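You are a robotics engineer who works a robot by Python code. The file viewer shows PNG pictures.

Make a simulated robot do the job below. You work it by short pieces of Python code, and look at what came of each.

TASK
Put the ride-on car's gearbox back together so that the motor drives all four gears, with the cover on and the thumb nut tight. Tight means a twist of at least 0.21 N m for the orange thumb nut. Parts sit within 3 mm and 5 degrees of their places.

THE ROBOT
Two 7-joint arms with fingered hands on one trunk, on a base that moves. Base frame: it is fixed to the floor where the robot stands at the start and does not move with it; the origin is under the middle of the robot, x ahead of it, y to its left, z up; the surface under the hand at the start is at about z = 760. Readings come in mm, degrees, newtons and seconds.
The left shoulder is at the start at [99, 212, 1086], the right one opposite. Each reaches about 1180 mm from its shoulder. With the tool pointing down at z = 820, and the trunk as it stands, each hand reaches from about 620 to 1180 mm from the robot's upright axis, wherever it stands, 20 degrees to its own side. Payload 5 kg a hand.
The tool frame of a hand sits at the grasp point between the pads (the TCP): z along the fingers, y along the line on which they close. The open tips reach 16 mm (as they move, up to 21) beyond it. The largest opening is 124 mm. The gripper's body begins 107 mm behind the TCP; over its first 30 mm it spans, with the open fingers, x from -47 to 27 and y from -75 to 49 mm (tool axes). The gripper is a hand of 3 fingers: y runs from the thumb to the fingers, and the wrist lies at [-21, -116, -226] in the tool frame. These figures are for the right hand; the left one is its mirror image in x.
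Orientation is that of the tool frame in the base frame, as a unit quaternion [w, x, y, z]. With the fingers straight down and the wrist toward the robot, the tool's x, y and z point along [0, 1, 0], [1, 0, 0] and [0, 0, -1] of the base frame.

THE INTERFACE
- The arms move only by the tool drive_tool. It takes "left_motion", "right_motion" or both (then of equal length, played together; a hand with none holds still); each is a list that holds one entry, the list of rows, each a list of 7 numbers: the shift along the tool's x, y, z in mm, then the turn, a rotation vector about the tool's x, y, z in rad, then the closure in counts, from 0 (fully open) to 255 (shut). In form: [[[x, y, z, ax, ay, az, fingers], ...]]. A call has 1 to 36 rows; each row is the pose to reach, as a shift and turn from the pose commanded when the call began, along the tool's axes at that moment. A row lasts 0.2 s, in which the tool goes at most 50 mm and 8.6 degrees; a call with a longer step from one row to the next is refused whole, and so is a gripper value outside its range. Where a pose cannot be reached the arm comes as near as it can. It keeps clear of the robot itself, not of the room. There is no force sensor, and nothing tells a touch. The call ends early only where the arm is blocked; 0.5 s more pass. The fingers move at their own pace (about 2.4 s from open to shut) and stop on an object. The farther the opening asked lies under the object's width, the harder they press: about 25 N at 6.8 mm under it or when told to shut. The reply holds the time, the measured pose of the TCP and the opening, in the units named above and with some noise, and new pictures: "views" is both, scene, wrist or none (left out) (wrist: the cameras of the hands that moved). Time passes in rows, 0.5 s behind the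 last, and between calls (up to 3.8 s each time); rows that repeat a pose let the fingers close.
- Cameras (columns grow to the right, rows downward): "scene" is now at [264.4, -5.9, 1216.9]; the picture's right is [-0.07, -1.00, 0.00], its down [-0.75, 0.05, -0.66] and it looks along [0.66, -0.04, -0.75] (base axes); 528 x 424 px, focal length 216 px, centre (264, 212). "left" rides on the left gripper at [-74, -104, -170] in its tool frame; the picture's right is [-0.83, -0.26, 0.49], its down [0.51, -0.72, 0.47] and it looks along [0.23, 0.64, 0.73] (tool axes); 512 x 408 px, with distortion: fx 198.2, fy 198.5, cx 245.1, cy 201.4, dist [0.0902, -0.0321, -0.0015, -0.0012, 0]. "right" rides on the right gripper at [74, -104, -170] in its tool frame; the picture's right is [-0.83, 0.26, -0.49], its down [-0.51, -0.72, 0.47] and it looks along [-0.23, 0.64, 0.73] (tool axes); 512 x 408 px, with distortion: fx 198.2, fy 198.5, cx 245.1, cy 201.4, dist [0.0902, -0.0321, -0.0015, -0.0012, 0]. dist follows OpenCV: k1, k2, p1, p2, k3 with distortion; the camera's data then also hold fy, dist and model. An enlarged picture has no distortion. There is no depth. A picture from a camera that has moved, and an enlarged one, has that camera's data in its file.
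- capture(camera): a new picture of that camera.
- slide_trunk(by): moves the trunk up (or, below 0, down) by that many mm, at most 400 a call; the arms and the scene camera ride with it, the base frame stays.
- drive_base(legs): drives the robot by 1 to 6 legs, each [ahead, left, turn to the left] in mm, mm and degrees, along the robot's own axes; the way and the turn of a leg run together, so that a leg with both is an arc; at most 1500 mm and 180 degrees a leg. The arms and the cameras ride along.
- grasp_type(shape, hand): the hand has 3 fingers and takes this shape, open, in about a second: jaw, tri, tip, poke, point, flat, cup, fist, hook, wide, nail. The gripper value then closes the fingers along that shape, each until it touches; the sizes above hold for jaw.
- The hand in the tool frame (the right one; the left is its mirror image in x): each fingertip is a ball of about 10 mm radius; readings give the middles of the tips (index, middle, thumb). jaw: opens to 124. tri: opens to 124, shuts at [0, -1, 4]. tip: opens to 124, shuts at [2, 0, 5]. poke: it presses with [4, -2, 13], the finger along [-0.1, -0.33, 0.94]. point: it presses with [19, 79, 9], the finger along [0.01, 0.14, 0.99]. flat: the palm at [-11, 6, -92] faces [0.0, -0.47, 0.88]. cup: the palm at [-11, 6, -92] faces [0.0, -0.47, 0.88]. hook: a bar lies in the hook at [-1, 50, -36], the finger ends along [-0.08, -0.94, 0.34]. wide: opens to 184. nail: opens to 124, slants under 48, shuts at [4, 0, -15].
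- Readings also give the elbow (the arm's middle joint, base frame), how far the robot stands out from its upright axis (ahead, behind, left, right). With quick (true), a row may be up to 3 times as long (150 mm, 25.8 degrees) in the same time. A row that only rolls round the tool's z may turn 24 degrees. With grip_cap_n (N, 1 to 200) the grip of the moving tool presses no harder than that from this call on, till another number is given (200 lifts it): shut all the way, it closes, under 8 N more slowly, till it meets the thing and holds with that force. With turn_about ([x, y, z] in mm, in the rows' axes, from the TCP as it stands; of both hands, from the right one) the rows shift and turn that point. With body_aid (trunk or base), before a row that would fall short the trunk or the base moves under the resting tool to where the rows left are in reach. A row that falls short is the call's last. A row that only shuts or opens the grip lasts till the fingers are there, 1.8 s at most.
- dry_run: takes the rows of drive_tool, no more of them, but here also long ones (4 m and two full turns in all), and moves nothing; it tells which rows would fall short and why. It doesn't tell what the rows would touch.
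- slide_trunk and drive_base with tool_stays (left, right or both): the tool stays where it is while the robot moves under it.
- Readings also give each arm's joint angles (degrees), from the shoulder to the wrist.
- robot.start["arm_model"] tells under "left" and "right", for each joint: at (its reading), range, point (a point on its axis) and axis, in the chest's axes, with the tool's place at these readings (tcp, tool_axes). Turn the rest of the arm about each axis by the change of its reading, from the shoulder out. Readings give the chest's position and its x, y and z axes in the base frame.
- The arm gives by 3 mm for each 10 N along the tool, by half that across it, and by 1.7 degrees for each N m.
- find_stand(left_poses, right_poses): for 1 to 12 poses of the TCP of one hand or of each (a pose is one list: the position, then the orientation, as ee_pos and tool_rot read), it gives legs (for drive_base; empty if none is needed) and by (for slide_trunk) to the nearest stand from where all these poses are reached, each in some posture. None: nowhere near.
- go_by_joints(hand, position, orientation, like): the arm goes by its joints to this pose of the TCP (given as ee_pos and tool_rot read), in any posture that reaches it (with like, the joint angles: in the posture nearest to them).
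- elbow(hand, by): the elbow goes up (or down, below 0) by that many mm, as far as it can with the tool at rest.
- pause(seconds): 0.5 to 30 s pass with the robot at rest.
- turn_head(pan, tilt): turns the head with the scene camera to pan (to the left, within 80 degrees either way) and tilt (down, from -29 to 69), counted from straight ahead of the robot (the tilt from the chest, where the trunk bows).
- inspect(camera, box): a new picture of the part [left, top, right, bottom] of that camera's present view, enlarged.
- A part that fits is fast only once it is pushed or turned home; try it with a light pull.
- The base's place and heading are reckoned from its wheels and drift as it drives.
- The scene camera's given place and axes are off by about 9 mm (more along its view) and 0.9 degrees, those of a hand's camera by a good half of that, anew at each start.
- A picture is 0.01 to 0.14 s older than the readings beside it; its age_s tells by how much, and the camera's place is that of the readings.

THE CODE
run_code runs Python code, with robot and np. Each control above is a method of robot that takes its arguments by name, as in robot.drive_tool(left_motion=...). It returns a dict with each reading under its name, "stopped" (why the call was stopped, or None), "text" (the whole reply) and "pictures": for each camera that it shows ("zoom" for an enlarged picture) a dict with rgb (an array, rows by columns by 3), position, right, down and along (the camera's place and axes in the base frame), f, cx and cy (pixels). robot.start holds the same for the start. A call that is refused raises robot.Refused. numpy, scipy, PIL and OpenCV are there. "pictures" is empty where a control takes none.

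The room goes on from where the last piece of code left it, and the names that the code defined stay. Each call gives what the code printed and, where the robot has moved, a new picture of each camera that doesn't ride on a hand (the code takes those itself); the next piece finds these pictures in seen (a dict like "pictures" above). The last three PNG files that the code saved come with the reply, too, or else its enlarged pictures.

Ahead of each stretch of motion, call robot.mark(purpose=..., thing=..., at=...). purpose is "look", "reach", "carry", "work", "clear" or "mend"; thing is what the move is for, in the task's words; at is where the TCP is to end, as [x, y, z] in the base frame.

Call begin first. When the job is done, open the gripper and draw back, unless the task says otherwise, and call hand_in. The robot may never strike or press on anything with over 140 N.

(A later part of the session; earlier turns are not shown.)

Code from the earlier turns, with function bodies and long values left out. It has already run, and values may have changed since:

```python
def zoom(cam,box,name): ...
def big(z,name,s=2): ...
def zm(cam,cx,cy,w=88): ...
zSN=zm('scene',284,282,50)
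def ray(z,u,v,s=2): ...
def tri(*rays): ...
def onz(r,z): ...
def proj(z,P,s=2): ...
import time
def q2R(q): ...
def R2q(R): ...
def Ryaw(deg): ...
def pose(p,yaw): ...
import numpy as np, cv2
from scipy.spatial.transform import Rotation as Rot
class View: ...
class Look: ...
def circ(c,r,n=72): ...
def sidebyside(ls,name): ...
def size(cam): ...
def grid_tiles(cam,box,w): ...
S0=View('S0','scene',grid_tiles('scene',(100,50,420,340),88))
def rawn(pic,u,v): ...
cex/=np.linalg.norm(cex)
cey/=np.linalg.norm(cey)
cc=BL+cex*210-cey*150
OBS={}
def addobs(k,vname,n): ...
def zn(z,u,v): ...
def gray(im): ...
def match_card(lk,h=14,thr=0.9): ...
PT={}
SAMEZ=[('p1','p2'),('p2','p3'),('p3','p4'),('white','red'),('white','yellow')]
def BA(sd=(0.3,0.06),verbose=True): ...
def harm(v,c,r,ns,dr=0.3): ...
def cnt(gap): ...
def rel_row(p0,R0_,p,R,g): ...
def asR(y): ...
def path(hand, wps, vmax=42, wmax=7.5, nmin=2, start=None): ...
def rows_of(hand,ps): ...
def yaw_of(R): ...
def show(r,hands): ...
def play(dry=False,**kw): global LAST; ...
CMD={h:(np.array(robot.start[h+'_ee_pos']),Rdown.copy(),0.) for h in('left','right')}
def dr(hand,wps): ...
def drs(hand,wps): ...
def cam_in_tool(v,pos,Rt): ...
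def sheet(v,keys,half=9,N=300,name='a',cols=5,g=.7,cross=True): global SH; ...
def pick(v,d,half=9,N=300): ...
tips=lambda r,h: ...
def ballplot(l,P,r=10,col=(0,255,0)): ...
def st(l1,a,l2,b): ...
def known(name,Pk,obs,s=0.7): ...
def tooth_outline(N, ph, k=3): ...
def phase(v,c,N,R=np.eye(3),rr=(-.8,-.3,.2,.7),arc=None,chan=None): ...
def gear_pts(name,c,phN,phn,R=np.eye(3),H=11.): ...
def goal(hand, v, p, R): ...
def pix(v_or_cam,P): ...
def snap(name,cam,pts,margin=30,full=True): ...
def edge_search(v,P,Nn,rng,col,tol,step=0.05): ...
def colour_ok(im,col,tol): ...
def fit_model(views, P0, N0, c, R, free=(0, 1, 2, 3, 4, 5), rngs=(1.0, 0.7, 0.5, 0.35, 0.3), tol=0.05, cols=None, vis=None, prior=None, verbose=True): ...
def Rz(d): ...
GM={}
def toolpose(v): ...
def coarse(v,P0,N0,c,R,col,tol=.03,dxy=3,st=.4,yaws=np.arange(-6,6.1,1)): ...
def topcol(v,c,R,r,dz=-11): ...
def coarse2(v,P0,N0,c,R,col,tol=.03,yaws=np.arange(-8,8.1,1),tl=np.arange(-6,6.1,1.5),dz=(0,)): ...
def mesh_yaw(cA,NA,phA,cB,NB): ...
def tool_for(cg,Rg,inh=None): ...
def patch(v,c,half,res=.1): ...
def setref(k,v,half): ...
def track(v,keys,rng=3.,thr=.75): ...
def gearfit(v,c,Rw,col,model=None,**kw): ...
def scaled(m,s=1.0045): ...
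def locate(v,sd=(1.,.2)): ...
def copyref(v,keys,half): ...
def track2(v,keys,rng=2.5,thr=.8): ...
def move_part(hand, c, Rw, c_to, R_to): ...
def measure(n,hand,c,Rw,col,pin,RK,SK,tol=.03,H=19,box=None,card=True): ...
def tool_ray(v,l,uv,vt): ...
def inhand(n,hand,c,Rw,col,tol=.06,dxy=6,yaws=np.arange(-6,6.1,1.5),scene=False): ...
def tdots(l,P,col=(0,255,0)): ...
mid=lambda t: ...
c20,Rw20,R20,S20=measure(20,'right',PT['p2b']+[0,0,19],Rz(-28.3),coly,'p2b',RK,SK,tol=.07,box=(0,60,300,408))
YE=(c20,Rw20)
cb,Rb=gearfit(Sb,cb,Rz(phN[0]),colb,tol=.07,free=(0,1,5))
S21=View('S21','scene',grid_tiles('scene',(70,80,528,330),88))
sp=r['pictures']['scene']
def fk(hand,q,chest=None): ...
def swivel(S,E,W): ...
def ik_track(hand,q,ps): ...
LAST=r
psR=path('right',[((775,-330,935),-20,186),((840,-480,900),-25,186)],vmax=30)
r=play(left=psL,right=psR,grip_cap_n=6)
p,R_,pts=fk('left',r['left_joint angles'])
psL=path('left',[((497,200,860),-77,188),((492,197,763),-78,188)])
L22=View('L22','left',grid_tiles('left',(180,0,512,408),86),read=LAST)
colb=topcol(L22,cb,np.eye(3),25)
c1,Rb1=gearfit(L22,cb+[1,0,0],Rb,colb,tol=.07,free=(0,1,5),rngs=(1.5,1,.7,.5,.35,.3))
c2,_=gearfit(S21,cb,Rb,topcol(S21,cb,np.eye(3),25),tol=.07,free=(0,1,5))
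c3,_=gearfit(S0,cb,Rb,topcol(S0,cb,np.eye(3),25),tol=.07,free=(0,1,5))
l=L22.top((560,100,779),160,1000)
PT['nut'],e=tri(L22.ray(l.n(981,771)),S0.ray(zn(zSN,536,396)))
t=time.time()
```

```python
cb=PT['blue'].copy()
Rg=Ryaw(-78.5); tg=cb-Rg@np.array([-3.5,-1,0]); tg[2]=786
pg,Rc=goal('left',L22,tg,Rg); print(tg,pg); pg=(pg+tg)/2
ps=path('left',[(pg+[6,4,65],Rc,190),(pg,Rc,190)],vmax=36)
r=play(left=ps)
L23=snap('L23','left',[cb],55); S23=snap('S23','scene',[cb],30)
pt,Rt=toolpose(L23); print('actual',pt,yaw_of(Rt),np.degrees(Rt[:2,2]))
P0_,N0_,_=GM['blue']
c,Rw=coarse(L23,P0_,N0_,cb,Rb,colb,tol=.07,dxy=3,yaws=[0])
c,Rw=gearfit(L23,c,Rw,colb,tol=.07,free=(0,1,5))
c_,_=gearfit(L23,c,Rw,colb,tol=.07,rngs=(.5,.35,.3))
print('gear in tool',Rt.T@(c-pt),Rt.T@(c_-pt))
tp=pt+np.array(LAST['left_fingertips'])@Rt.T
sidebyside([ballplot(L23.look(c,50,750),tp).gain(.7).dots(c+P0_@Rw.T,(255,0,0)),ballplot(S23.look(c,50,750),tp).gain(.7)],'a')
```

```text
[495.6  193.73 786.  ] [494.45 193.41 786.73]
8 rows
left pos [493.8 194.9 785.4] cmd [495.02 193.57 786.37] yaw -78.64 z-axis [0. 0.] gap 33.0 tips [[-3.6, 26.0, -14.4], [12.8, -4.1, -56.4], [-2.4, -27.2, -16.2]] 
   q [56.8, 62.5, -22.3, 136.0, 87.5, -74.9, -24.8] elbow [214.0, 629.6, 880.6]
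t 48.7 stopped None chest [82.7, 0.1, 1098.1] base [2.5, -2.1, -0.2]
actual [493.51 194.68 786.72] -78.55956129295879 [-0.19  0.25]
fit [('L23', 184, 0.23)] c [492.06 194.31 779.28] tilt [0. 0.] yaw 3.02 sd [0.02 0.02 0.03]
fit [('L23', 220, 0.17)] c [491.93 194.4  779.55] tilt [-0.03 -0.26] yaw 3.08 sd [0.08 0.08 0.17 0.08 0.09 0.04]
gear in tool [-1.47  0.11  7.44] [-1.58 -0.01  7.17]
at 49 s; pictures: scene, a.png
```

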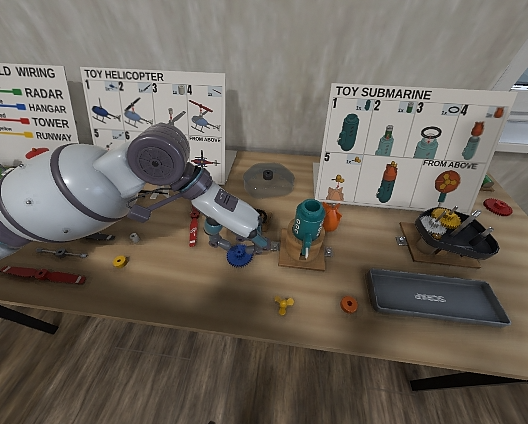

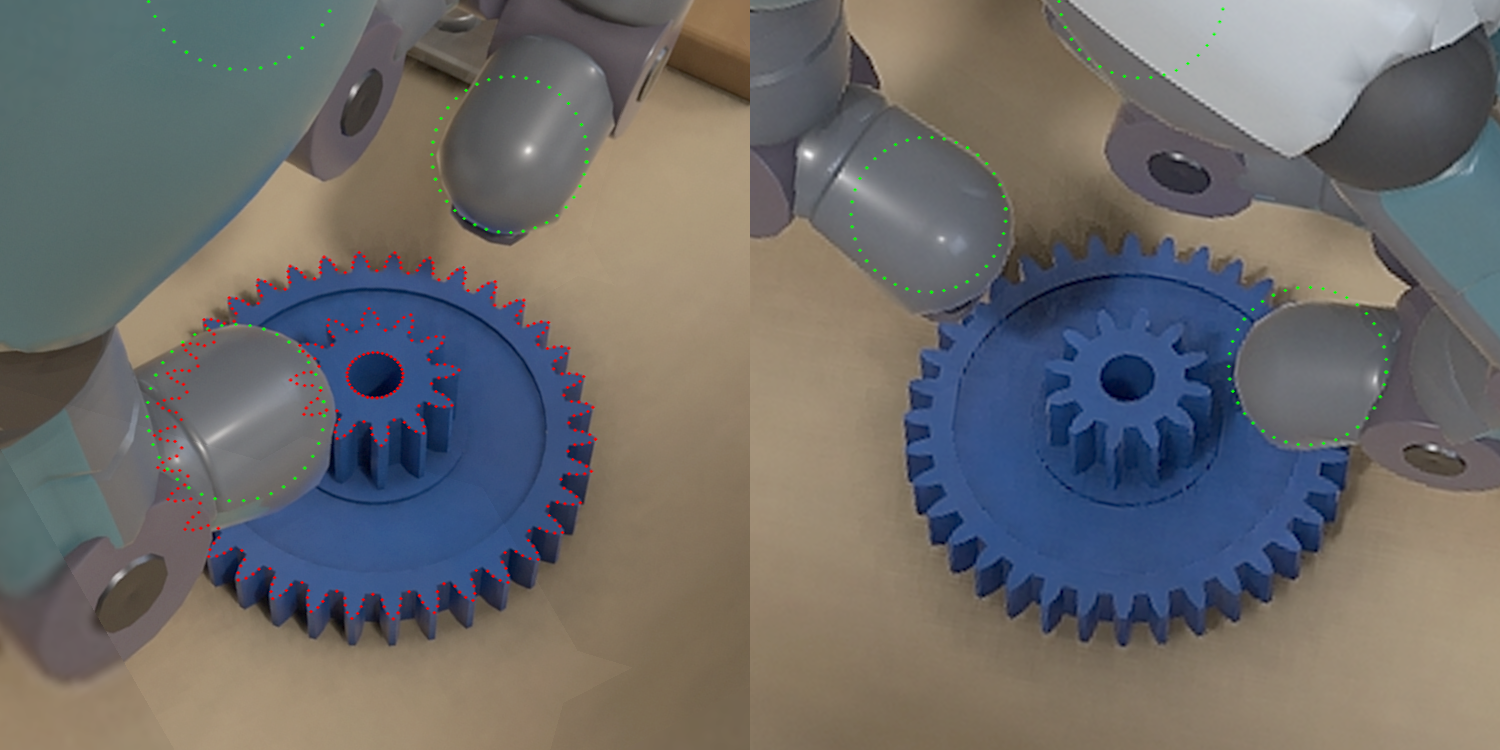

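```python
d=Rt@(np.array([-1.5,0.1,7.3])-np.array([-3.5,-1.0,-16.0]))
p0,Rc,g=CMD['left']; pg=p0+d
ps=[(p0+d*[1,1,f],Rc,194) for f in (.3,.65,.9,1)]+[(pg,Rc,255),(pg,Rc,255)]
r=play(left=ps,grip_cap_n=6)
c24,Rw24,L24,INH=inhand(24,'left',c,Rw,colb,tol=.07)
yy=np.degrees(np.arctan2(YE[1][1,0],YE[1][0,0]))+3.2; print('yellow pinion',yy,phase(R20,YE[0],12,chan=(1,1,-1)))
my=mesh_yaw(PT['p2'],12,yy,PT['p3'],36); print(my)
PT['p3b']=PT['p3']*[1,1,0]+[0,0,833.2]
for k in range(0,11):
    gy=my+k*10; tg,Rg=tool_for(PT['p3b']+[0,0,19],Rz(gy))
    print(round(gy,1),'tool yaw %.1f'%yaw_of(Rg),{n:(Rg.T@(PT[n]-tg)).round(1).tolist() for n in('p2','stud','p4')})
```

```text
6 rows
left pos [497.2 194.6 762.9] cmd [497.12 192.99 763.06] yaw -78.64 z-axis [0. 0.] gap 17.3 tips [[-5.1, 17.5, -15.5], [12.7, -5.3, -62.1], [-3.3, -21.5, -17.0]] 
   q [54.9, 62.0, -23.3, 134.9, 85.5, -73.5, -26.5] elbow [206.1, 627.7, 875.0]
t 50.9 stopped None chest [82.6, 0.1, 1098.1] base [2.5, -2.1, -0.2]
fit [('L24', 238, 0.23)] c [491.86 195.03 779.28] tilt [0. 0.] yaw 2.61 sd [0.01 0.01 0.03]
fit [('L24', 189, 0.19)] c [491.72 195.16 779.52] tilt [-0.02  0.06] yaw 2.60 sd [0.09 0.09 0.16 0.08 0.09 0.04]
in tool [ -4.71  -2.12 -15.1 ] [ -0.04  -0.21 -57.3 ] tool [496.74 194.06 764.41] minus cmd [-0.38  1.08  1.36]
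yellow pinion -24.923948024485508 (6.5258087034084005, 25.28765052715745)
1.257627504653172
1.3 tool yaw -79.9 {'p2': [8.1, -39.0, -29.4], 'stud': [-32.6, -32.5, -62.1], 'p4': [-44.0, 6.9, -29.6]}
11.3 tool yaw -69.9 {'p2': [14.3, -36.2, -29.4], 'stud': [-26.9, -36.8, -62.1], 'p4': [-45.0, -0.0, -29.6]}
21.3 tool yaw -59.9 {'p2': [19.9, -32.4, -29.5], 'stud': [-20.6, -40.2, -62.1], 'p4': [-44.8, -7.1, -29.6]}
31.3 tool yaw -49.9 {'p2': [24.7, -27.6, -29.5], 'stud': [-13.8, -42.3, -62.1], 'p4': [-43.3, -13.9, -29.5]}
41.3 tool yaw -39.9 {'p2': [28.7, -22.1, -29.5], 'stud': [-6.7, -43.3, -62.1], 'p4': [-40.7, -20.5, -29.5]}
51.3 tool yaw -29.9 {'p2': [31.7, -16.0, -29.5], 'stud': [0.5, -43.0, -62.1], 'p4': [-36.9, -26.4, -29.5]}
61.3 tool yaw -19.9 {'p2': [33.5, -9.5, -29.5], 'stud': [7.5, -41.5, -62.1], 'p4': [-32.2, -31.6, -29.5]}
71.3 tool yaw -9.9 {'p2': [34.2, -2.7, -29.6], 'stud': [14.1, -38.8, -62.1], 'p4': [-26.7, -36.0, -29.5]}
81.3 tool yaw 0.1 {'p2': [33.7, 4.0, -29.6], 'stud': [20.1, -35.0, -62.1], 'p4': [-20.5, -39.3, -29.5]}
91.3 tool yaw 10.1 {'p2': [32.1, 10.6, -29.6], 'stud': [25.4, -30.1, -62.1], 'p4': [-13.8, -41.5, -29.5]}
101.3 tool yaw 20.1 {'p2': [29.3, 16.8, -29.6], 'stud': [29.8, -24.5, -62.2], 'p4': [-6.9, -42.4, -29.5]}
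at 51 s; pictures: scene, a.png
```

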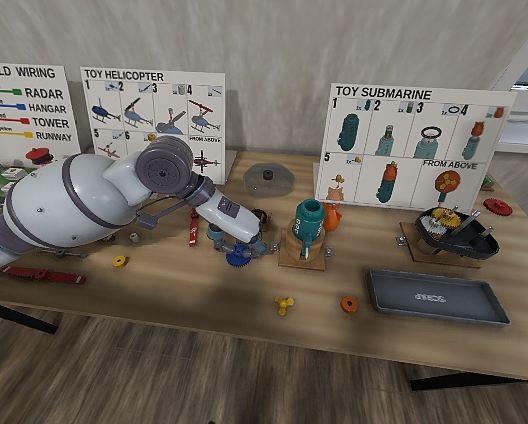

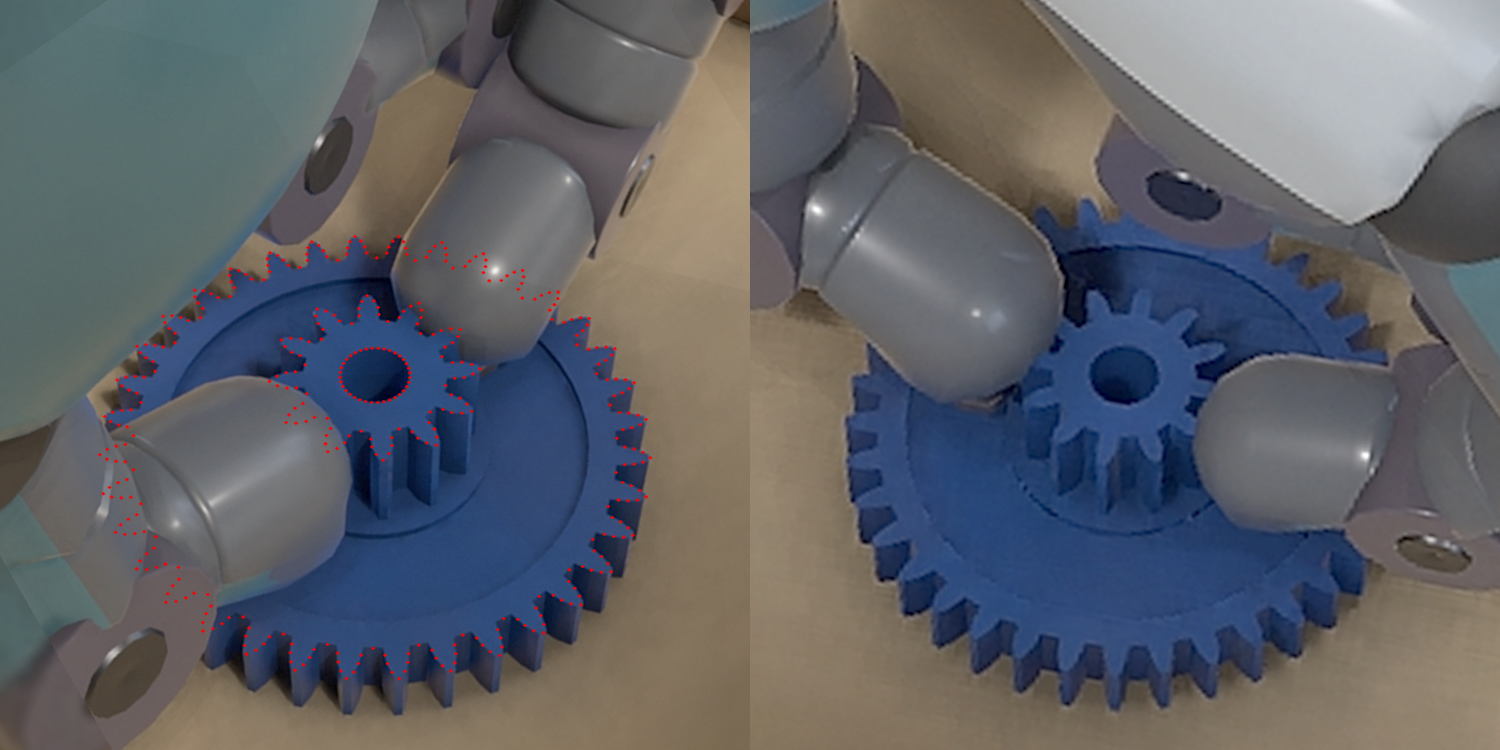

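```python
gy=my+20
tg,Rg=tool_for(PT['p3']+[0,0,19+6],Rz(gy)); print(tg,yaw_of(Rg))
robot.mark(purpose='carry',thing='blue gear',at=[float(x) for x in tg-[0,0,36]])
p0,R0c,g=CMD['left']
r=play(left=[(p0+[0,0,z],R0c,255) for z in (4,11,19,29,40)])
pt,Rt=toolpose(L24)
c25,Rw25,L25,INH=inhand(25,'left',c24+[0,0,38.5],Rw24,colb,tol=.07,dxy=3)
tg,Rg=tool_for(PT['p3']+[0,0,19+6],Rz(gy)); print(tg,yaw_of(Rg))
def seg_d(a,b,p):
    t=np.clip((p-a)@(b-a)/((b-a)@(b-a)),0,1); return np.linalg.norm(a+t*(b-a)-p),t
mid=lambda t:Rot.from_rotvec(Rot.from_matrix(Rg@R0c.T).as_rotvec()*t).as_matrix()@R0c
ps=path('left',[([503,186,890],mid(.05),255),([535,130,955],mid(.25),255),([610,-20,968],mid(.6),255),([712,-235,945],mid(.95),255),(tg+[0,0,40],Rg,255),(tg,Rg,255),(tg-[0,0,36],Rg,255)],vmax=40)
o=ik_track('left',LAST['left_joint angles'],ps)
print([np.round(seg_d(pts[3],pts[5],np.array([563.5,65.5,917])),2) for q,pts in o])
```

```text
[ 729.88 -266.    876.66] -59.88926148676161
5 rows
left pos [495.9 194.5 802.4] cmd [497.12 192.99 803.06] yaw -78.64 z-axis [0. 0.] gap 15.5 tips [[-6.9, 15.9, -13.3], [12.8, -4.2, -69.8], [-3.1, -21.3, -16.1]] 
   q [58.9, 62.4, -21.9, 136.1, 89.0, -76.3, -23.9] elbow [220.1, 628.0, 883.1]
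t 52.3 stopped None chest [82.7, -0.0, 1098.1] base [2.5, -2.1, -0.2]
fit [('L25', 229, 0.23)] c [490.53 196.63 818.02] tilt [-0.02  0.06] yaw 2.33 sd [0.02 0.01 0.03]
fit [('L25', 200, 0.19)] c [490.79 196.4  817.6 ] tilt [0.18 0.03] yaw 2.25 sd [0.09 0.08 0.16 0.08 0.08 0.04]
in tool [ -4.86  -2.39 -14.29] [  0.22  -0.19 -57.3 ] tool [496.02 195.06 803.31] minus cmd [-1.1   2.08  0.25]
[ 730.2  -266.11  877.49] -59.58689935019403
[497. 193. 822.] err 0.0 elbow [230. 628. 887.] wrist [ 495.  311. 1048.] sw 65 [ 62.  62. -21. 136.  91. -78. -22.]
[499. 190. 856.] err 0.0 elbow [249. 625. 894.] wrist [ 496.  309. 1082.] sw 63 [ 66.  61. -21. 136.  93. -81. -19.]
[503. 186. 891.] err 0.0 elbow [273. 618. 901.] wrist [ 499.  304. 1116.] sw 60 [ 72.  60. -21. 136.  96. -84. -16.]
[514. 168. 926.] err 0.0 elbow [314. 600. 904.] wrist [ 507.  286. 1151.] sw 57 [ 79.  56. -24. 135.  96. -88. -10.]
[530. 139. 951.] err 0.0 elbow [361. 572. 908.] wrist [ 519.  257. 1177.] sw 54 [ 86.  51. -27. 133.  94. -91.  -4.]
[546. 110. 959.] err 0.0 elbow [394. 545. 907.] wrist [ 531.  227. 1184.] sw 53 [ 90.  46. -31. 132.  91. -92.  -0.]
[563.  77. 963.] err 0.0 elbow [425. 515. 908.] wrist [ 545.  193. 1188.] sw 52 [ 93.  42. -34. 130.  87. -93.   3.]
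[580.  41. 966.] err 0.0 elbow [454. 482. 910.] wrist [ 560.  157. 1192.] sw 52 [ 96.  37. -38. 127.  83. -93.   6.]
[598.   4. 968.] err 0.0 elbow [478. 449. 913.] wrist [ 575.  119. 1193.] sw 52 [ 98.  32. -41. 124.  79. -93.   9.]
[615. -31. 968.] err 0.0 elbow [498. 417. 917.] wrist [ 589.   83. 1194.] sw 52 [100.  28. -44. 121.  76. -93.  11.]
[632. -67. 967.] err 0.0 elbow [515. 385. 921.] wrist [ 603.   47. 1193.] sw 52 [101.  24. -46. 117.  73. -93.  12.]
[ 649. -104.  965.] err 0.0 elbow [528. 353. 926.] wrist [ 618.    9. 1191.] sw 52 [103.  20. -48. 113.  69. -92.  13.]
[ 666. -140.  962.] err 0.0 elbow [539. 321. 930.] wrist [ 632.  -28. 1187.] sw 53 [104.  17. -50. 109.  67. -91.  14.]
[ 682. -175.  957.] err 0.0 elbow [547. 290. 935.] wrist [ 647.  -64. 1183.] sw 53 [105.  13. -52. 105.  64. -90.  14.]
[ 698. -209.  951.] err 0.0 elbow [553. 261. 940.] wrist [ 661.  -98. 1177.] sw 53 [106.   9. -54. 100.  62. -88.  14.]
[ 714. -239.  944.] err 0.0 elbow [557. 234. 944.] wrist [ 675. -129. 1169.] sw 53 [106.   6. -55.  95.  60. -87.  14.]
[ 730. -266.  919.] err 0.0 elbow [555. 212. 938.] wrist [ 690. -156. 1144.] sw 53 [106.   4. -57.  91.  58. -84.  13.]
[ 730. -266.  880.] err 0.0 elbow [548. 218. 917.] wrist [ 690. -156. 1106.] sw 53 [103.   4. -59.  91.  56. -82.  13.]
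[ 730. -266.  853.] err 0.0 elbow [542. 222. 902.] wrist [ 690. -156. 1079.] sw 53 [101.   5. -60.  91.  55. -80.  12.]
[ 730. -266.  841.] err 0.0 elbow [539. 223. 896.] wrist [ 690. -156. 1067.] sw 53 [101.   5. -60.  91.  54. -79.  12.]
[array([286.29,   1.  ]), array([301.19,   1.  ]), array([317.5,   1. ]), array([326.6,   1. ]), array([325.7 ,   0.99]), array([311.19,   0.91]), array([291.31,   0.83]), array([268.89,   0.76]), array([246.05,   0.69]), array([224.42,   0.63]), array([203.26,   0.57]), array([182.72,   0.51]), array([163.42,   0.45]), array([145.72,   0.39]), array([129.8 ,   0.33]), array([115.37,   0.28]), array([94.4 ,  0.26]), array([74.21,  0.3 ]), array([59.9 ,  0.33]), array([53.88,  0.34])]
at 52 s; pictures: scene, a.png
```

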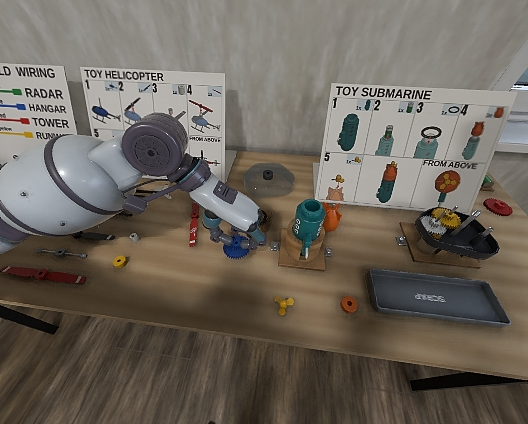

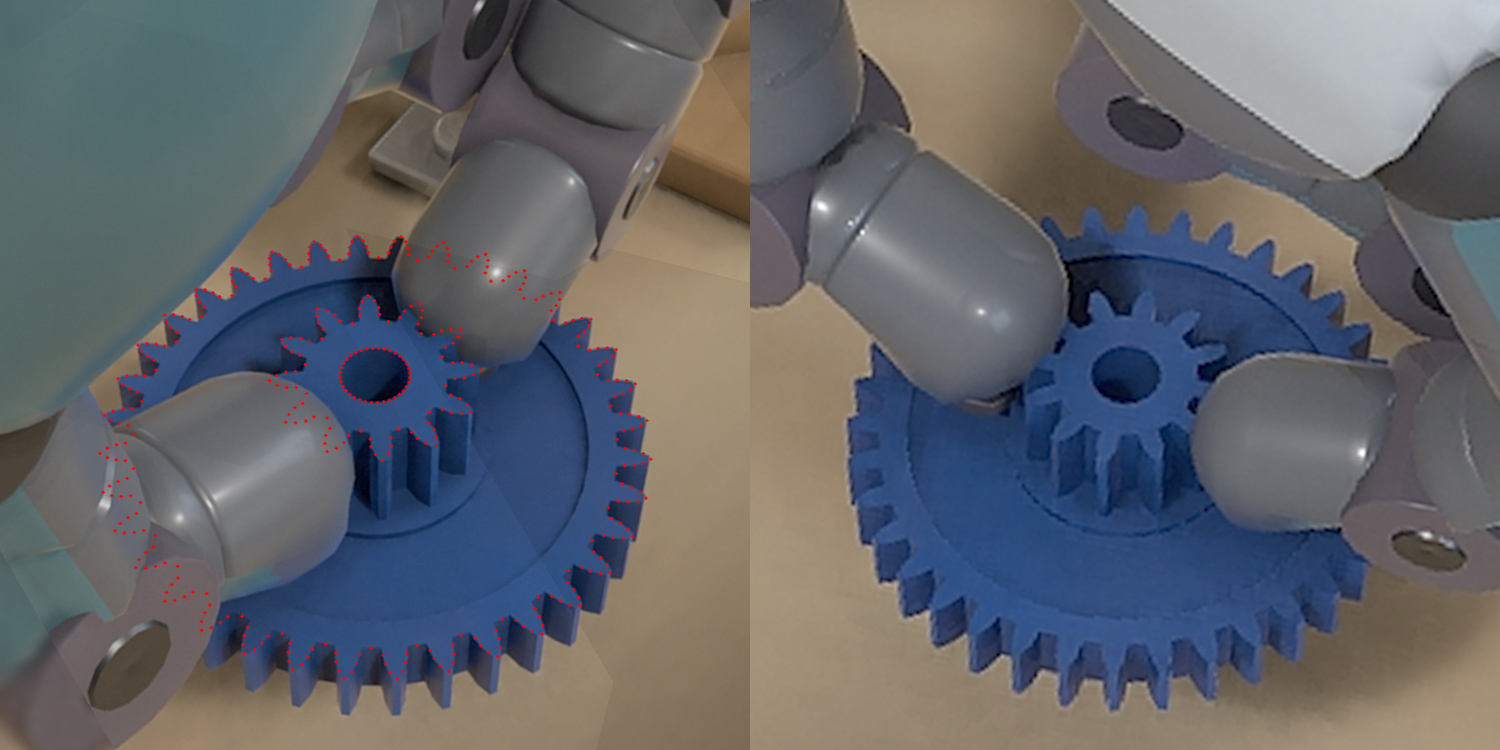

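```python
r=robot.elbow(hand='left',by=190); LAST=r; show(r,['left'])
p,R_,pts=fk('left',r['left_joint angles']); print('swivel',swivel(pts[1],pts[3],pts[5]))
o=ik_track('left',LAST['left_joint angles'],ps)
print([round(seg_d(pts[3],pts[5],np.array([563.5,65.5,917]))[0]) for q,pts in o])
play(dry=True,left=ps)
```

```text
left pos [497.2 193.7 802.1] cmd [497.12 192.99 803.06] yaw -78.64 z-axis [ 0.14 -0.22] gap 15.5 tips [[-6.9, 15.9, -13.3], [12.8, -4.2, -69.8], [-3.1, -21.3, -16.1]] 
   q [122.4, 77.5, -95.1, 136.1, 98.3, -49.9, -25.8] elbow [235.5, 671.2, 1075.7]
t 55.7 stopped None chest [82.6, -0.8, 1097.5] base [2.5, -2.1, -0.2]
swivel 93.22958849341155
[497. 193. 822.] err 0.0 elbow [ 238.  670. 1078.] wrist [ 495.  311. 1048.] sw 92 [124.  77. -94. 136. 100. -52. -25.]
[499. 190. 856.] err 0.0 elbow [ 240.  670. 1087.] wrist [ 496.  309. 1082.] sw 90 [127.  77. -91. 136. 104. -55. -24.]
[503. 186. 891.] err 0.0 elbow [ 246.  667. 1096.] wrist [ 499.  304. 1116.] sw 89 [130.  76. -89. 136. 106. -57. -21.]
[514. 168. 926.] err 0.0 elbow [ 270.  658. 1107.] wrist [ 507.  286. 1151.] sw 88 [133.  73. -87. 135. 108. -59. -17.]
[530. 139. 951.] err 0.0 elbow [ 307.  642. 1121.] wrist [ 519.  257. 1177.] sw 87 [135.  68. -86. 133. 107. -60. -10.]
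[546. 110. 959.] err 0.0 elbow [ 340.  623. 1130.] wrist [ 531.  227. 1184.] sw 88 [136.  64. -87. 132. 104. -59.  -5.]
[563.  77. 963.] err 0.0 elbow [ 375.  599. 1139.] wrist [ 545.  193. 1188.] sw 89 [137.  58. -87. 130. 101. -58.   1.]
[580.  41. 966.] err 0.0 elbow [ 409.  571. 1148.] wrist [ 560.  157. 1192.] sw 90 [137.  53. -88. 127.  98. -58.   6.]
[598.   4. 968.] err 0.0 elbow [ 441.  540. 1156.] wrist [ 575.  119. 1193.] sw 91 [138.  48. -89. 124.  96. -57.  10.]
[615. -31. 968.] err 0.0 elbow [ 467.  508. 1163.] wrist [ 589.   83. 1194.] sw 93 [138.  43. -89. 121.  93. -57.  14.]
[632. -67. 967.] err 0.0 elbow [ 491.  475. 1168.] wrist [ 603.   47. 1193.] sw 94 [138.  38. -90. 117.  91. -57.  17.]
[ 649. -104.  965.] err 0.0 elbow [ 512.  439. 1171.] wrist [ 618.    9. 1191.] sw 94 [138.  33. -90. 113.  90. -56.  20.]
[ 666. -140.  962.] err 0.0 elbow [ 530.  403. 1173.] wrist [ 632.  -28. 1187.] sw 95 [138.  28. -91. 109.  88. -56.  22.]
[ 682. -175.  957.] err 0.0 elbow [ 544.  367. 1173.] wrist [ 647.  -64. 1183.] sw 96 [137.  23. -91. 105.  87. -56.  23.]
[ 698. -209.  951.] err 0.0 elbow [ 555.  332. 1171.] wrist [ 661.  -98. 1177.] sw 96 [137.  19. -92. 100.  86. -55.  24.]
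[ 714. -239.  944.] err 0.0 elbow [ 563.  299. 1168.] wrist [ 675. -129. 1169.] sw 97 [136.  15. -92.  95.  86. -55.  24.]
[ 730. -266.  919.] err 0.0 elbow [ 570.  270. 1154.] wrist [ 690. -156. 1144.] sw 97 [135.  11. -94.  91.  84. -54.  24.]
[ 730. -266.  880.] err 0.0 elbow [ 572.  270. 1134.] wrist [ 690. -157. 1106.] sw 97 [132.  11. -95.  91.  81. -52.  25.]
[ 730. -266.  853.] err 0.0 elbow [ 574.  269. 1120.] wrist [ 690. -157. 1079.] sw 97 [131.  11. -97.  91.  79. -50.  26.]
[ 730. -266.  841.] err 0.0 elbow [ 574.  269. 1114.] wrist [ 690. -157. 1067.] sw 97 [130.  11. -97.  91.  78. -50.  26.]
[286, 301, 317, 327, 326, 314, 301, 289, 282, 278, 276, 273, 271, 268, 264, 258, 241, 214, 195, 187]
20 rows: every row is in reach
left fingertips at the last pose, as now bent (base frame): [[733.0, -282.0, 855.0], [739.0, -256.0, 911.0], [717.0, -249.0, 857.0]]
at 56 s; pictures: scene
```

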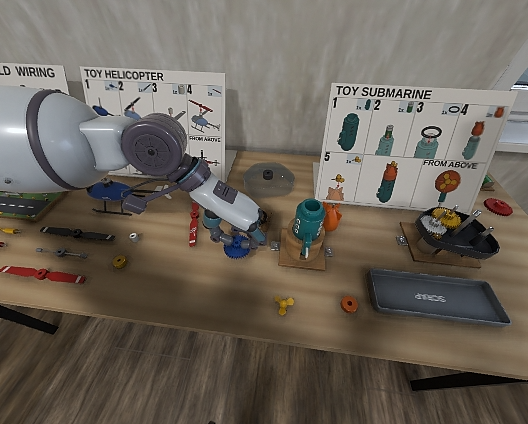

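```python
ps=path('left',[([503,186,890],mid(.05),255),([535,130,957],mid(.25),255),([610,-20,968],mid(.6),255),([708,-225,945],mid(.95),255),(tg+[0,0,30],Rg,255)],vmax=40)
r=play(left=ps)
p,R_,pts=fk('left',r['left_joint angles']); print('swivel',swivel(pts[1],pts[3],pts[5]),'sub dist',seg_d(pts[3],pts[5],np.array([563.5,65.5,917])))
L26=View('L26','left',grid_tiles('left',(200,60,512,408),86),read=LAST)
S26=snap('S26','scene',[PT['p1'],PT['p4'],PT['screwL'],tg+[0,0,50]],20,full=False)
L26.look(PT['p3'],100,1000).gain(.6).dots([PT[k] for k in('p1','p2','p3','p4','stud','motor','screwL','p3b','p4b','tC','t6','red')],(0,255,0),2).save('a')
S26.look(PT['p3'],80,1000).gain(.7).dots([PT[k] for k in('p1','p2','p3','p4','stud','motor','screwL','p3b','p4b')],(0,255,0),2).save('b')
```

```text
18 rows
left pos [ 729.2 -265.4  909.5] cmd [ 730.2  -266.11  907.49] yaw -59.73 z-axis [0.13 0.39] gap 15.5 tips [[-6.9, 15.9, -13.3], [12.8, -4.2, -69.8], [-3.1, -21.3, -16.1]] 
   q [133.5, 11.4, -93.5, 90.8, 82.8, -53.7, 24.2] elbow [572.6, 271.3, 1147.4]
t 59.7 stopped None chest [81.6, -1.0, 1099.3] base [2.5, -2.1, -0.2]
swivel 96.4458915479341 sub dist (np.float64(232.63404158533672), np.float64(0.45447053001147575))
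at 60 s; pictures: scene, a.png, b.png
```

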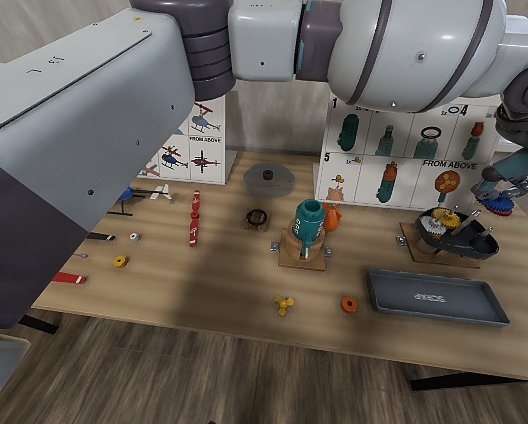

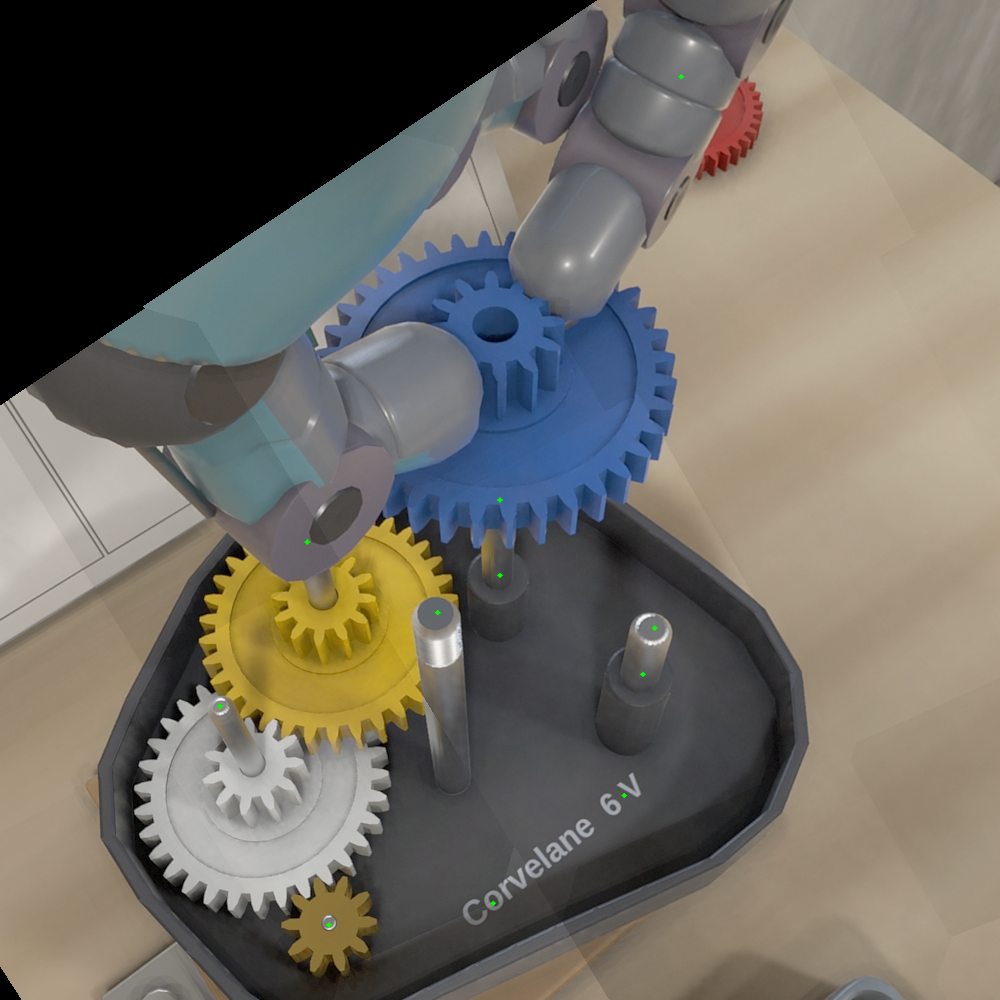

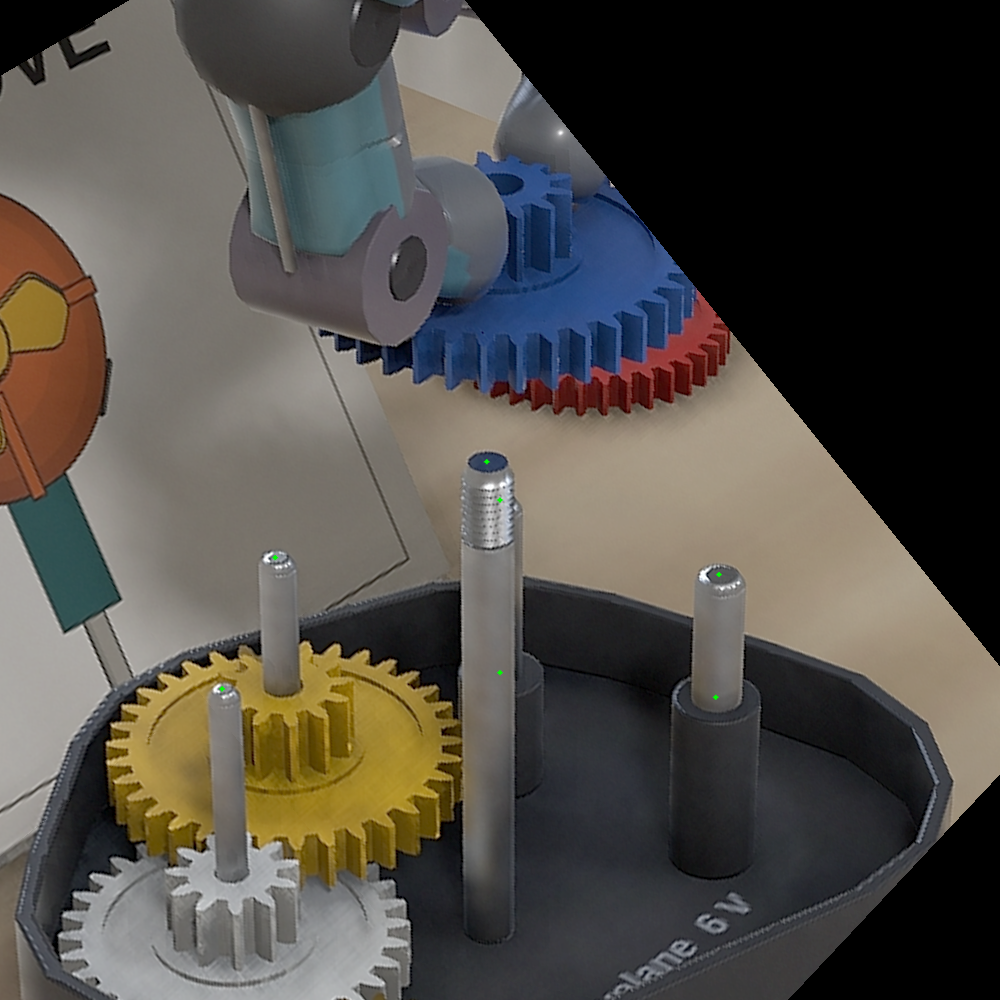

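```python
track(L26,['tC','tE','t6','motor','screwL','p4'],3.5,.7)
try: match_card(Look(L26,cc,230,920,cex,cey))
except Exception as e: print(e)
track2(S26,['screwL','p4','motor','t6'],3,.7)
sheet(L26,['p1','p4','stud','p4b','p3b'],name='a',g=.5); sheet(S26,['p1','p2','p4','stud','p4b'],name='b',g=.6)
```

```text
L26 [('tC', 0.96, (0.47, 0.27)), ('tE', 0.99, (0.39, 0.38)), ('t6', 0.98, (0.32, 0.43)), ('motor', 0.88, (0.33, 0.02)), ('screwL', 0.93, (0.57, -0.09)), ('p4', 0.75, (-0.13, 1.05))]
L26 inl 6 matched 0
S26 [('screwL', 0.85, (-0.09, -0.07)), ('p4', 0.92, (-0.01, -0.22)), ('motor', 0.94, (-0.19, -0.12)), ('t6', 0.95, (-0.08, -0.12))]
at 60 s; pictures: a.png, b.png
```

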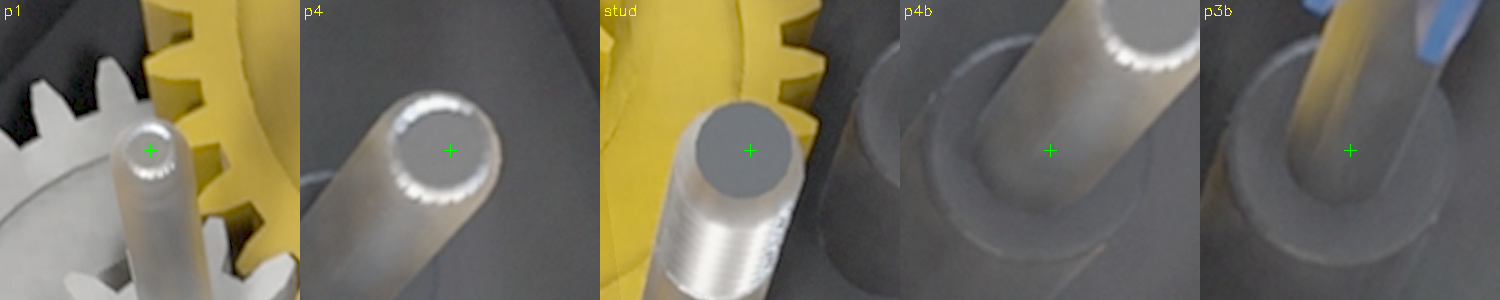

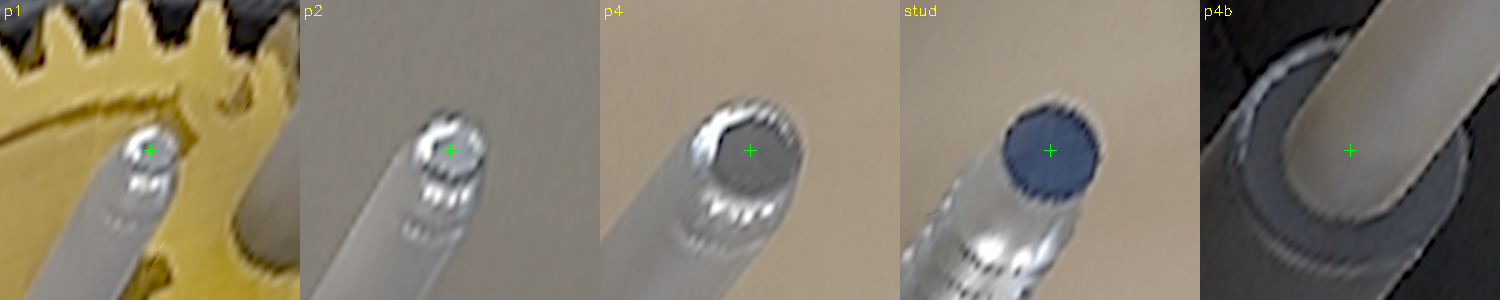

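```python
pick(L26,dict(p1=(150,150),p4=(141,150),stud=(144,150),p4b=(139,147)))
pick(S26,dict(p1=(152,151),p2=(151,153),p4=(153,157),stud=(152,154),p4b=(153,153)))
locate(L26); locate(S26,(.6,.08))
copyref(L26,['p1'],2.2); copyref(L26,['p4','stud'],2.8); copyref(L26,['motor','screwL','p4b'],7)
copyref(S26,['motor','screwL','p4b','t6'],7); copyref(S26,['p1','p2','p4','stud'],3.5)
LKs=['tC','tE','t6','motor','screwL','p1','p4','stud','p4b']; SK=['motor','screwL','p4b','t6','p1','p2','p4','stud']
pt,Rt=toolpose(L26); c=pt+Rt@INH[0]; Rw=Rt@INH[1]; colb=topcol(L26,c,Rw,25); print(colb)
colb=np.array([52,80,140.])
c26,Rw26=gearfit(L26,c,Rw,colb,tol=.07,rngs=(1.2,.9,.7,.5,.35,.3))
print('in tool',Rt.T@(c26-pt),np.degrees(Rt.T@Rw26[:,2]),'tool-cmd',pt-CMD['left'][0]); print(c26-Rw26[:,2]*19-PT['p3'])
cs,_=gearfit(S26,c26,Rw26,colb,tol=.08,free=(0,1),rngs=(1.,.7,.5,.35,.3)); print(cs-Rw26[:,2]*19-PT['p3'])
CUR='yellow'; cy2,Ry2=gearfit(L26,YE[0],YE[1],topcol(L26,YE[0],YE[1],23.5),tol=.07); print(cy2-PT['p2b']); CUR='blue'
Pp,Np,Kp=GM['yellow']; cy3,Ry3=fit_model([L26],Pp[Kp==1],Np[Kp==1],cy2,Ry2,free=(5,),tol=.07)
sidebyside([L26.look(c26,38,750).gain(.7).dots(c26+P0_@Rw26.T,(255,0,0)),L26.top(cy2,33,750).gain(.7).dots(cy2+Pp@Ry2.T,(255,0,0))],'a')
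```

```text
locate L26 9 rms 0.38 [-0.42 -0.94 -1.26 -0.04  0.04 -0.07] []
locate S26 8 rms 0.26 [ 0.09 -0.07  0.14 -0.01 -0.01 -0.02] []
[34. 58. 98.]
fit [('L26', 92, 0.15)] c [ 724.22 -265.88  924.39] tilt [ 0.46 -0.11] yaw 21.09 sd [0.17 0.07 0.23 0.11 0.11 0.05]
in tool [ -4.64  -2.5  -14.27] [  0.53  -0.06 -57.29] tool-cmd [-0.71  0.51  2.63]
[-0.71  0.73 38.62]
fit [('S26', 62, 0.11)] c [ 723.83 -265.65  924.39] tilt [ 0.46 -0.11] yaw 21.09 sd [0.07 0.04]
[-1.1   0.96 38.62]
fit [('L26', 178, 0.24)] c [ 730.61 -228.26  842.35] tilt [-0.   -0.13] yaw -28.15 sd [0.11 0.02 0.23 0.12 0.14 0.06]
[-0.4  -0.   19.31]
fit [('L26', 56, 0.12)] c [ 730.61 -228.26  842.35] tilt [-0.   -0.13] yaw -27.77 sd [0.15]
at 60 s; pictures: a.png
```

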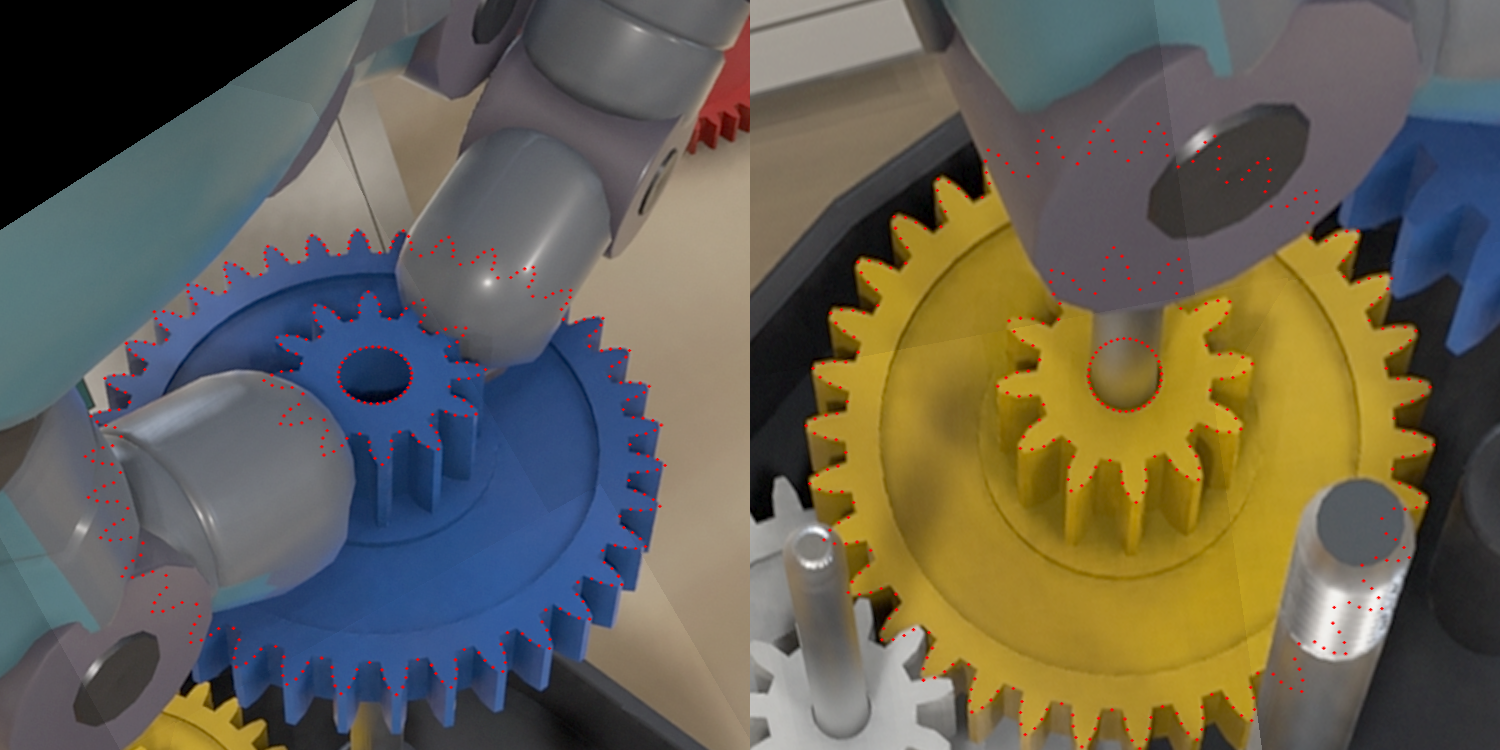

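```python
gy=21.2
pg,Rc=move_part('left',c26,Rw26,PT['p3']+[0,0,19+3.0],Rz(gy)); p0=CMD['left'][0]
r=play(left=[(p0+(pg-p0)*[min(1,2*f),min(1,2*f),f],Rc,255) for f in (.3,.65,.9,1)])
colb=np.array([40,68,115.])
c27,Rw27,L27,S27=measure(27,'left',PT['p3']+[0,0,22],Rz(gy),colb,'p3',LKs,SK,tol=.07,box=(200,120,490,408),card=False)
```

```text
4 rows
left pos [ 731.7 -266.3  871.9] cmd [ 730.89 -266.82  871.92] yaw -59.40 z-axis [ 0.83 -0.01] gap 15.5 tips [[-6.9, 15.9, -13.3], [12.8, -4.2, -69.8], [-3.1, -21.3, -16.1]] 
   q [131.0, 11.4, -94.8, 91.4, 78.5, -51.7, 26.2] elbow [569.9, 269.8, 1123.2]
t 60.8 stopped None chest [81.8, -1.0, 1099.3] base [2.5, -2.1, -0.2]
L27 [('tC', 0.98, (-0.81, -0.22)), ('tE', 0.99, (-0.85, -0.18)), ('t6', 0.98, (-0.86, -0.23)), ('motor', 'out'), ('screwL', 0.99, (-0.89, -0.27)), ('p1', 'no', 0.74), ('p4', 0.96, (-0.93, -0.24)), ('stud', 'no', 0.51), ('p4b', 0.95, (0.88, -1.63))]
locate L27 6 rms 4.68 [-0.54  0.19  0.59 -0.04 -0.02  0.03] [('p4b', 11.4)]
S27 [('motor', 0.96, (-0.22, -0.1)), ('screwL', 0.96, (-0.18, -0.07)), ('p4b', 'out'), ('t6', 1.0, (-0.22, -0.07)), ('p1', 0.93, (-0.2, -0.07)), ('p2', 'no', 0.53), ('p4', 0.96, (-0.21, -0.09)), ('stud', 'no', 0.17)]
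locate S27 5 rms 0.06 [-0.01 -0.06  0.04  0.01 -0.01 -0.01] []
fit [('L27', 125, 0.16)] c [ 726.14 -266.87  887.11] tilt [-0.26  0.13] yaw 21.59 sd [0.14 0.06 0.19 0.09 0.1  0.05]
fit [('S27', 57, 0.1)] c [ 726.54 -267.24  887.11] tilt [-0.26  0.13] yaw 21.59 sd [0.07 0.04]
hand cam: bottom-pin [ 1.45 -0.34  1.34]  scene: [ 1.85 -0.71  1.34]
in tool [ -4.52  -2.36 -14.05] [  0.52   0.01 -57.29] tool [ 731.41 -266.56  873.12] minus cmd [0.52 0.26 1.2 ]
at 61 s; pictures: scene, a.png
```

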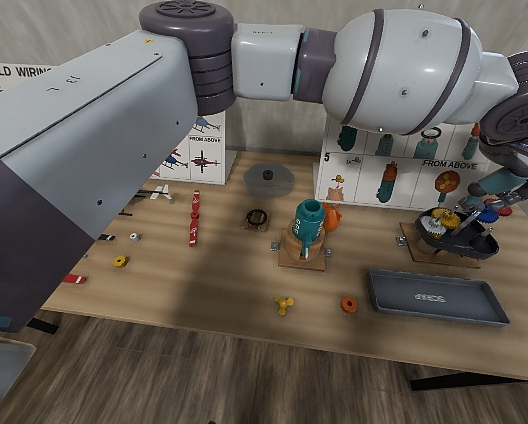

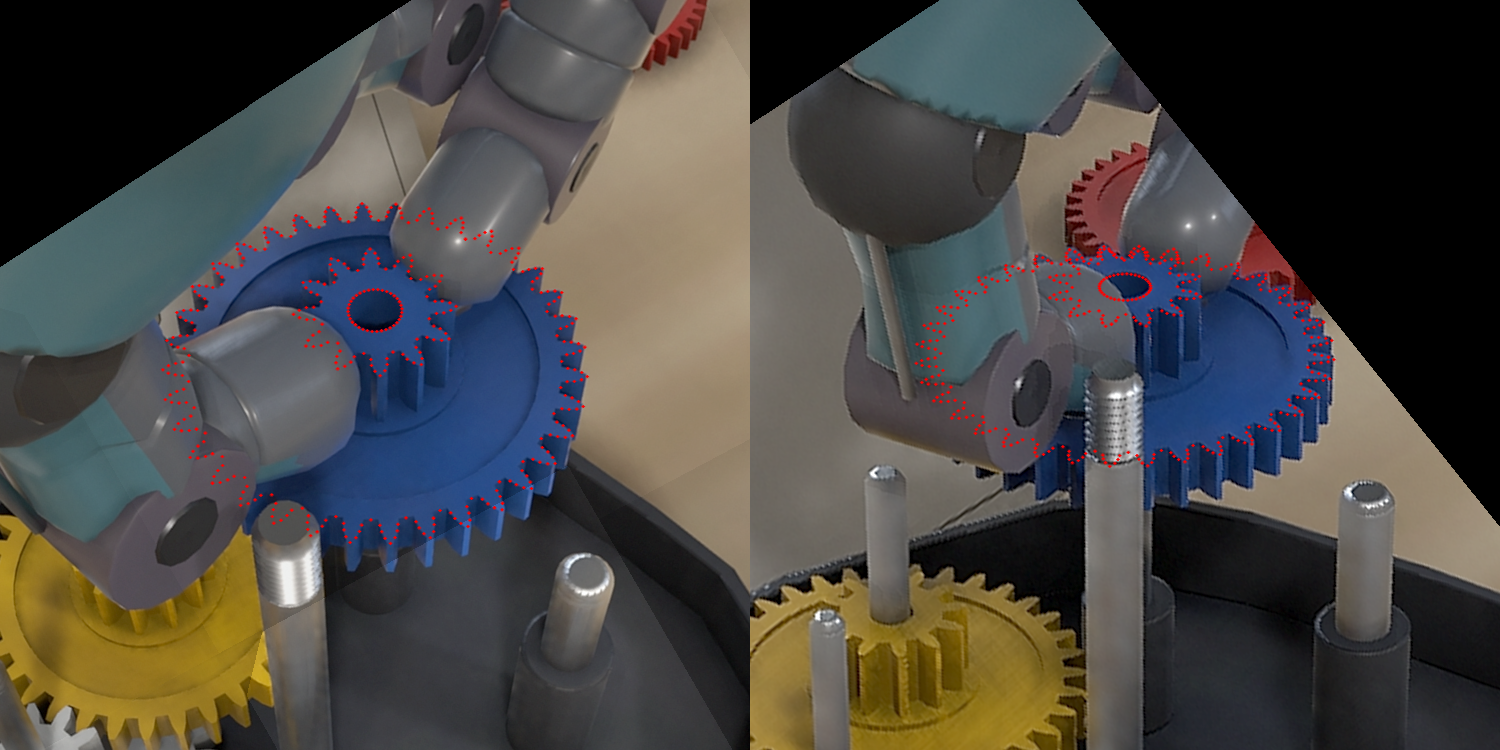

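```python
OBS['p4b'].pop('L27'); LKs.remove('p4b')
track2(L27,['p1','stud','motor'],2,.7); locate(L27)
c27,Rw27=gearfit(L27,c27,Rw27,colb,tol=.07,rngs=(.5,.35,.3)); cs,_=gearfit(S27,c27,Rw27,colb,tol=.08,free=(0,1),rngs=(1.,.7,.5,.35,.3))
cb2,Rb2=gearfit([L27,S27],c27,Rw27,colb,tol=.08,rngs=(.7,.5,.35,.3))
print(c27-Rw27[:,2]*19-PT['p3'],cs-Rw27[:,2]*19-PT['p3'],cb2-Rb2[:,2]*19-PT['p3'])
sheet(L27,['p1','p4','stud','p4b','motor'],name='a',g=.5)
```

```text
L27 [('p1', 0.73, (-0.34, -0.27)), ('stud', 'no', 0.2), ('motor', 'out')]
locate L27 6 rms 0.35 [-1.13  0.57 -0.23  0.12  0.05 -0.03] []
fit [('L27', 120, 0.16)] c [ 726.13 -266.71  887.71] tilt [-0.23  0.22] yaw 21.51 sd [0.12 0.06 0.17 0.1  0.1  0.05]
fit [('S27', 73, 0.1)] c [ 725.71 -266.65  887.71] tilt [-0.23  0.22] yaw 21.51 sd [0.06 0.04]
fit [('L27', 167, 0.18), ('S27', 38, 0.19)] c [ 726.12 -266.71  887.7 ] tilt [-0.29  0.24] yaw 21.54 sd [0.06 0.03 0.07 0.07 0.07 0.04]
[ 1.43 -0.21  1.94] [ 1.01 -0.15  1.94] [ 1.44 -0.22  1.93]
at 61 s; pictures: a.png
```

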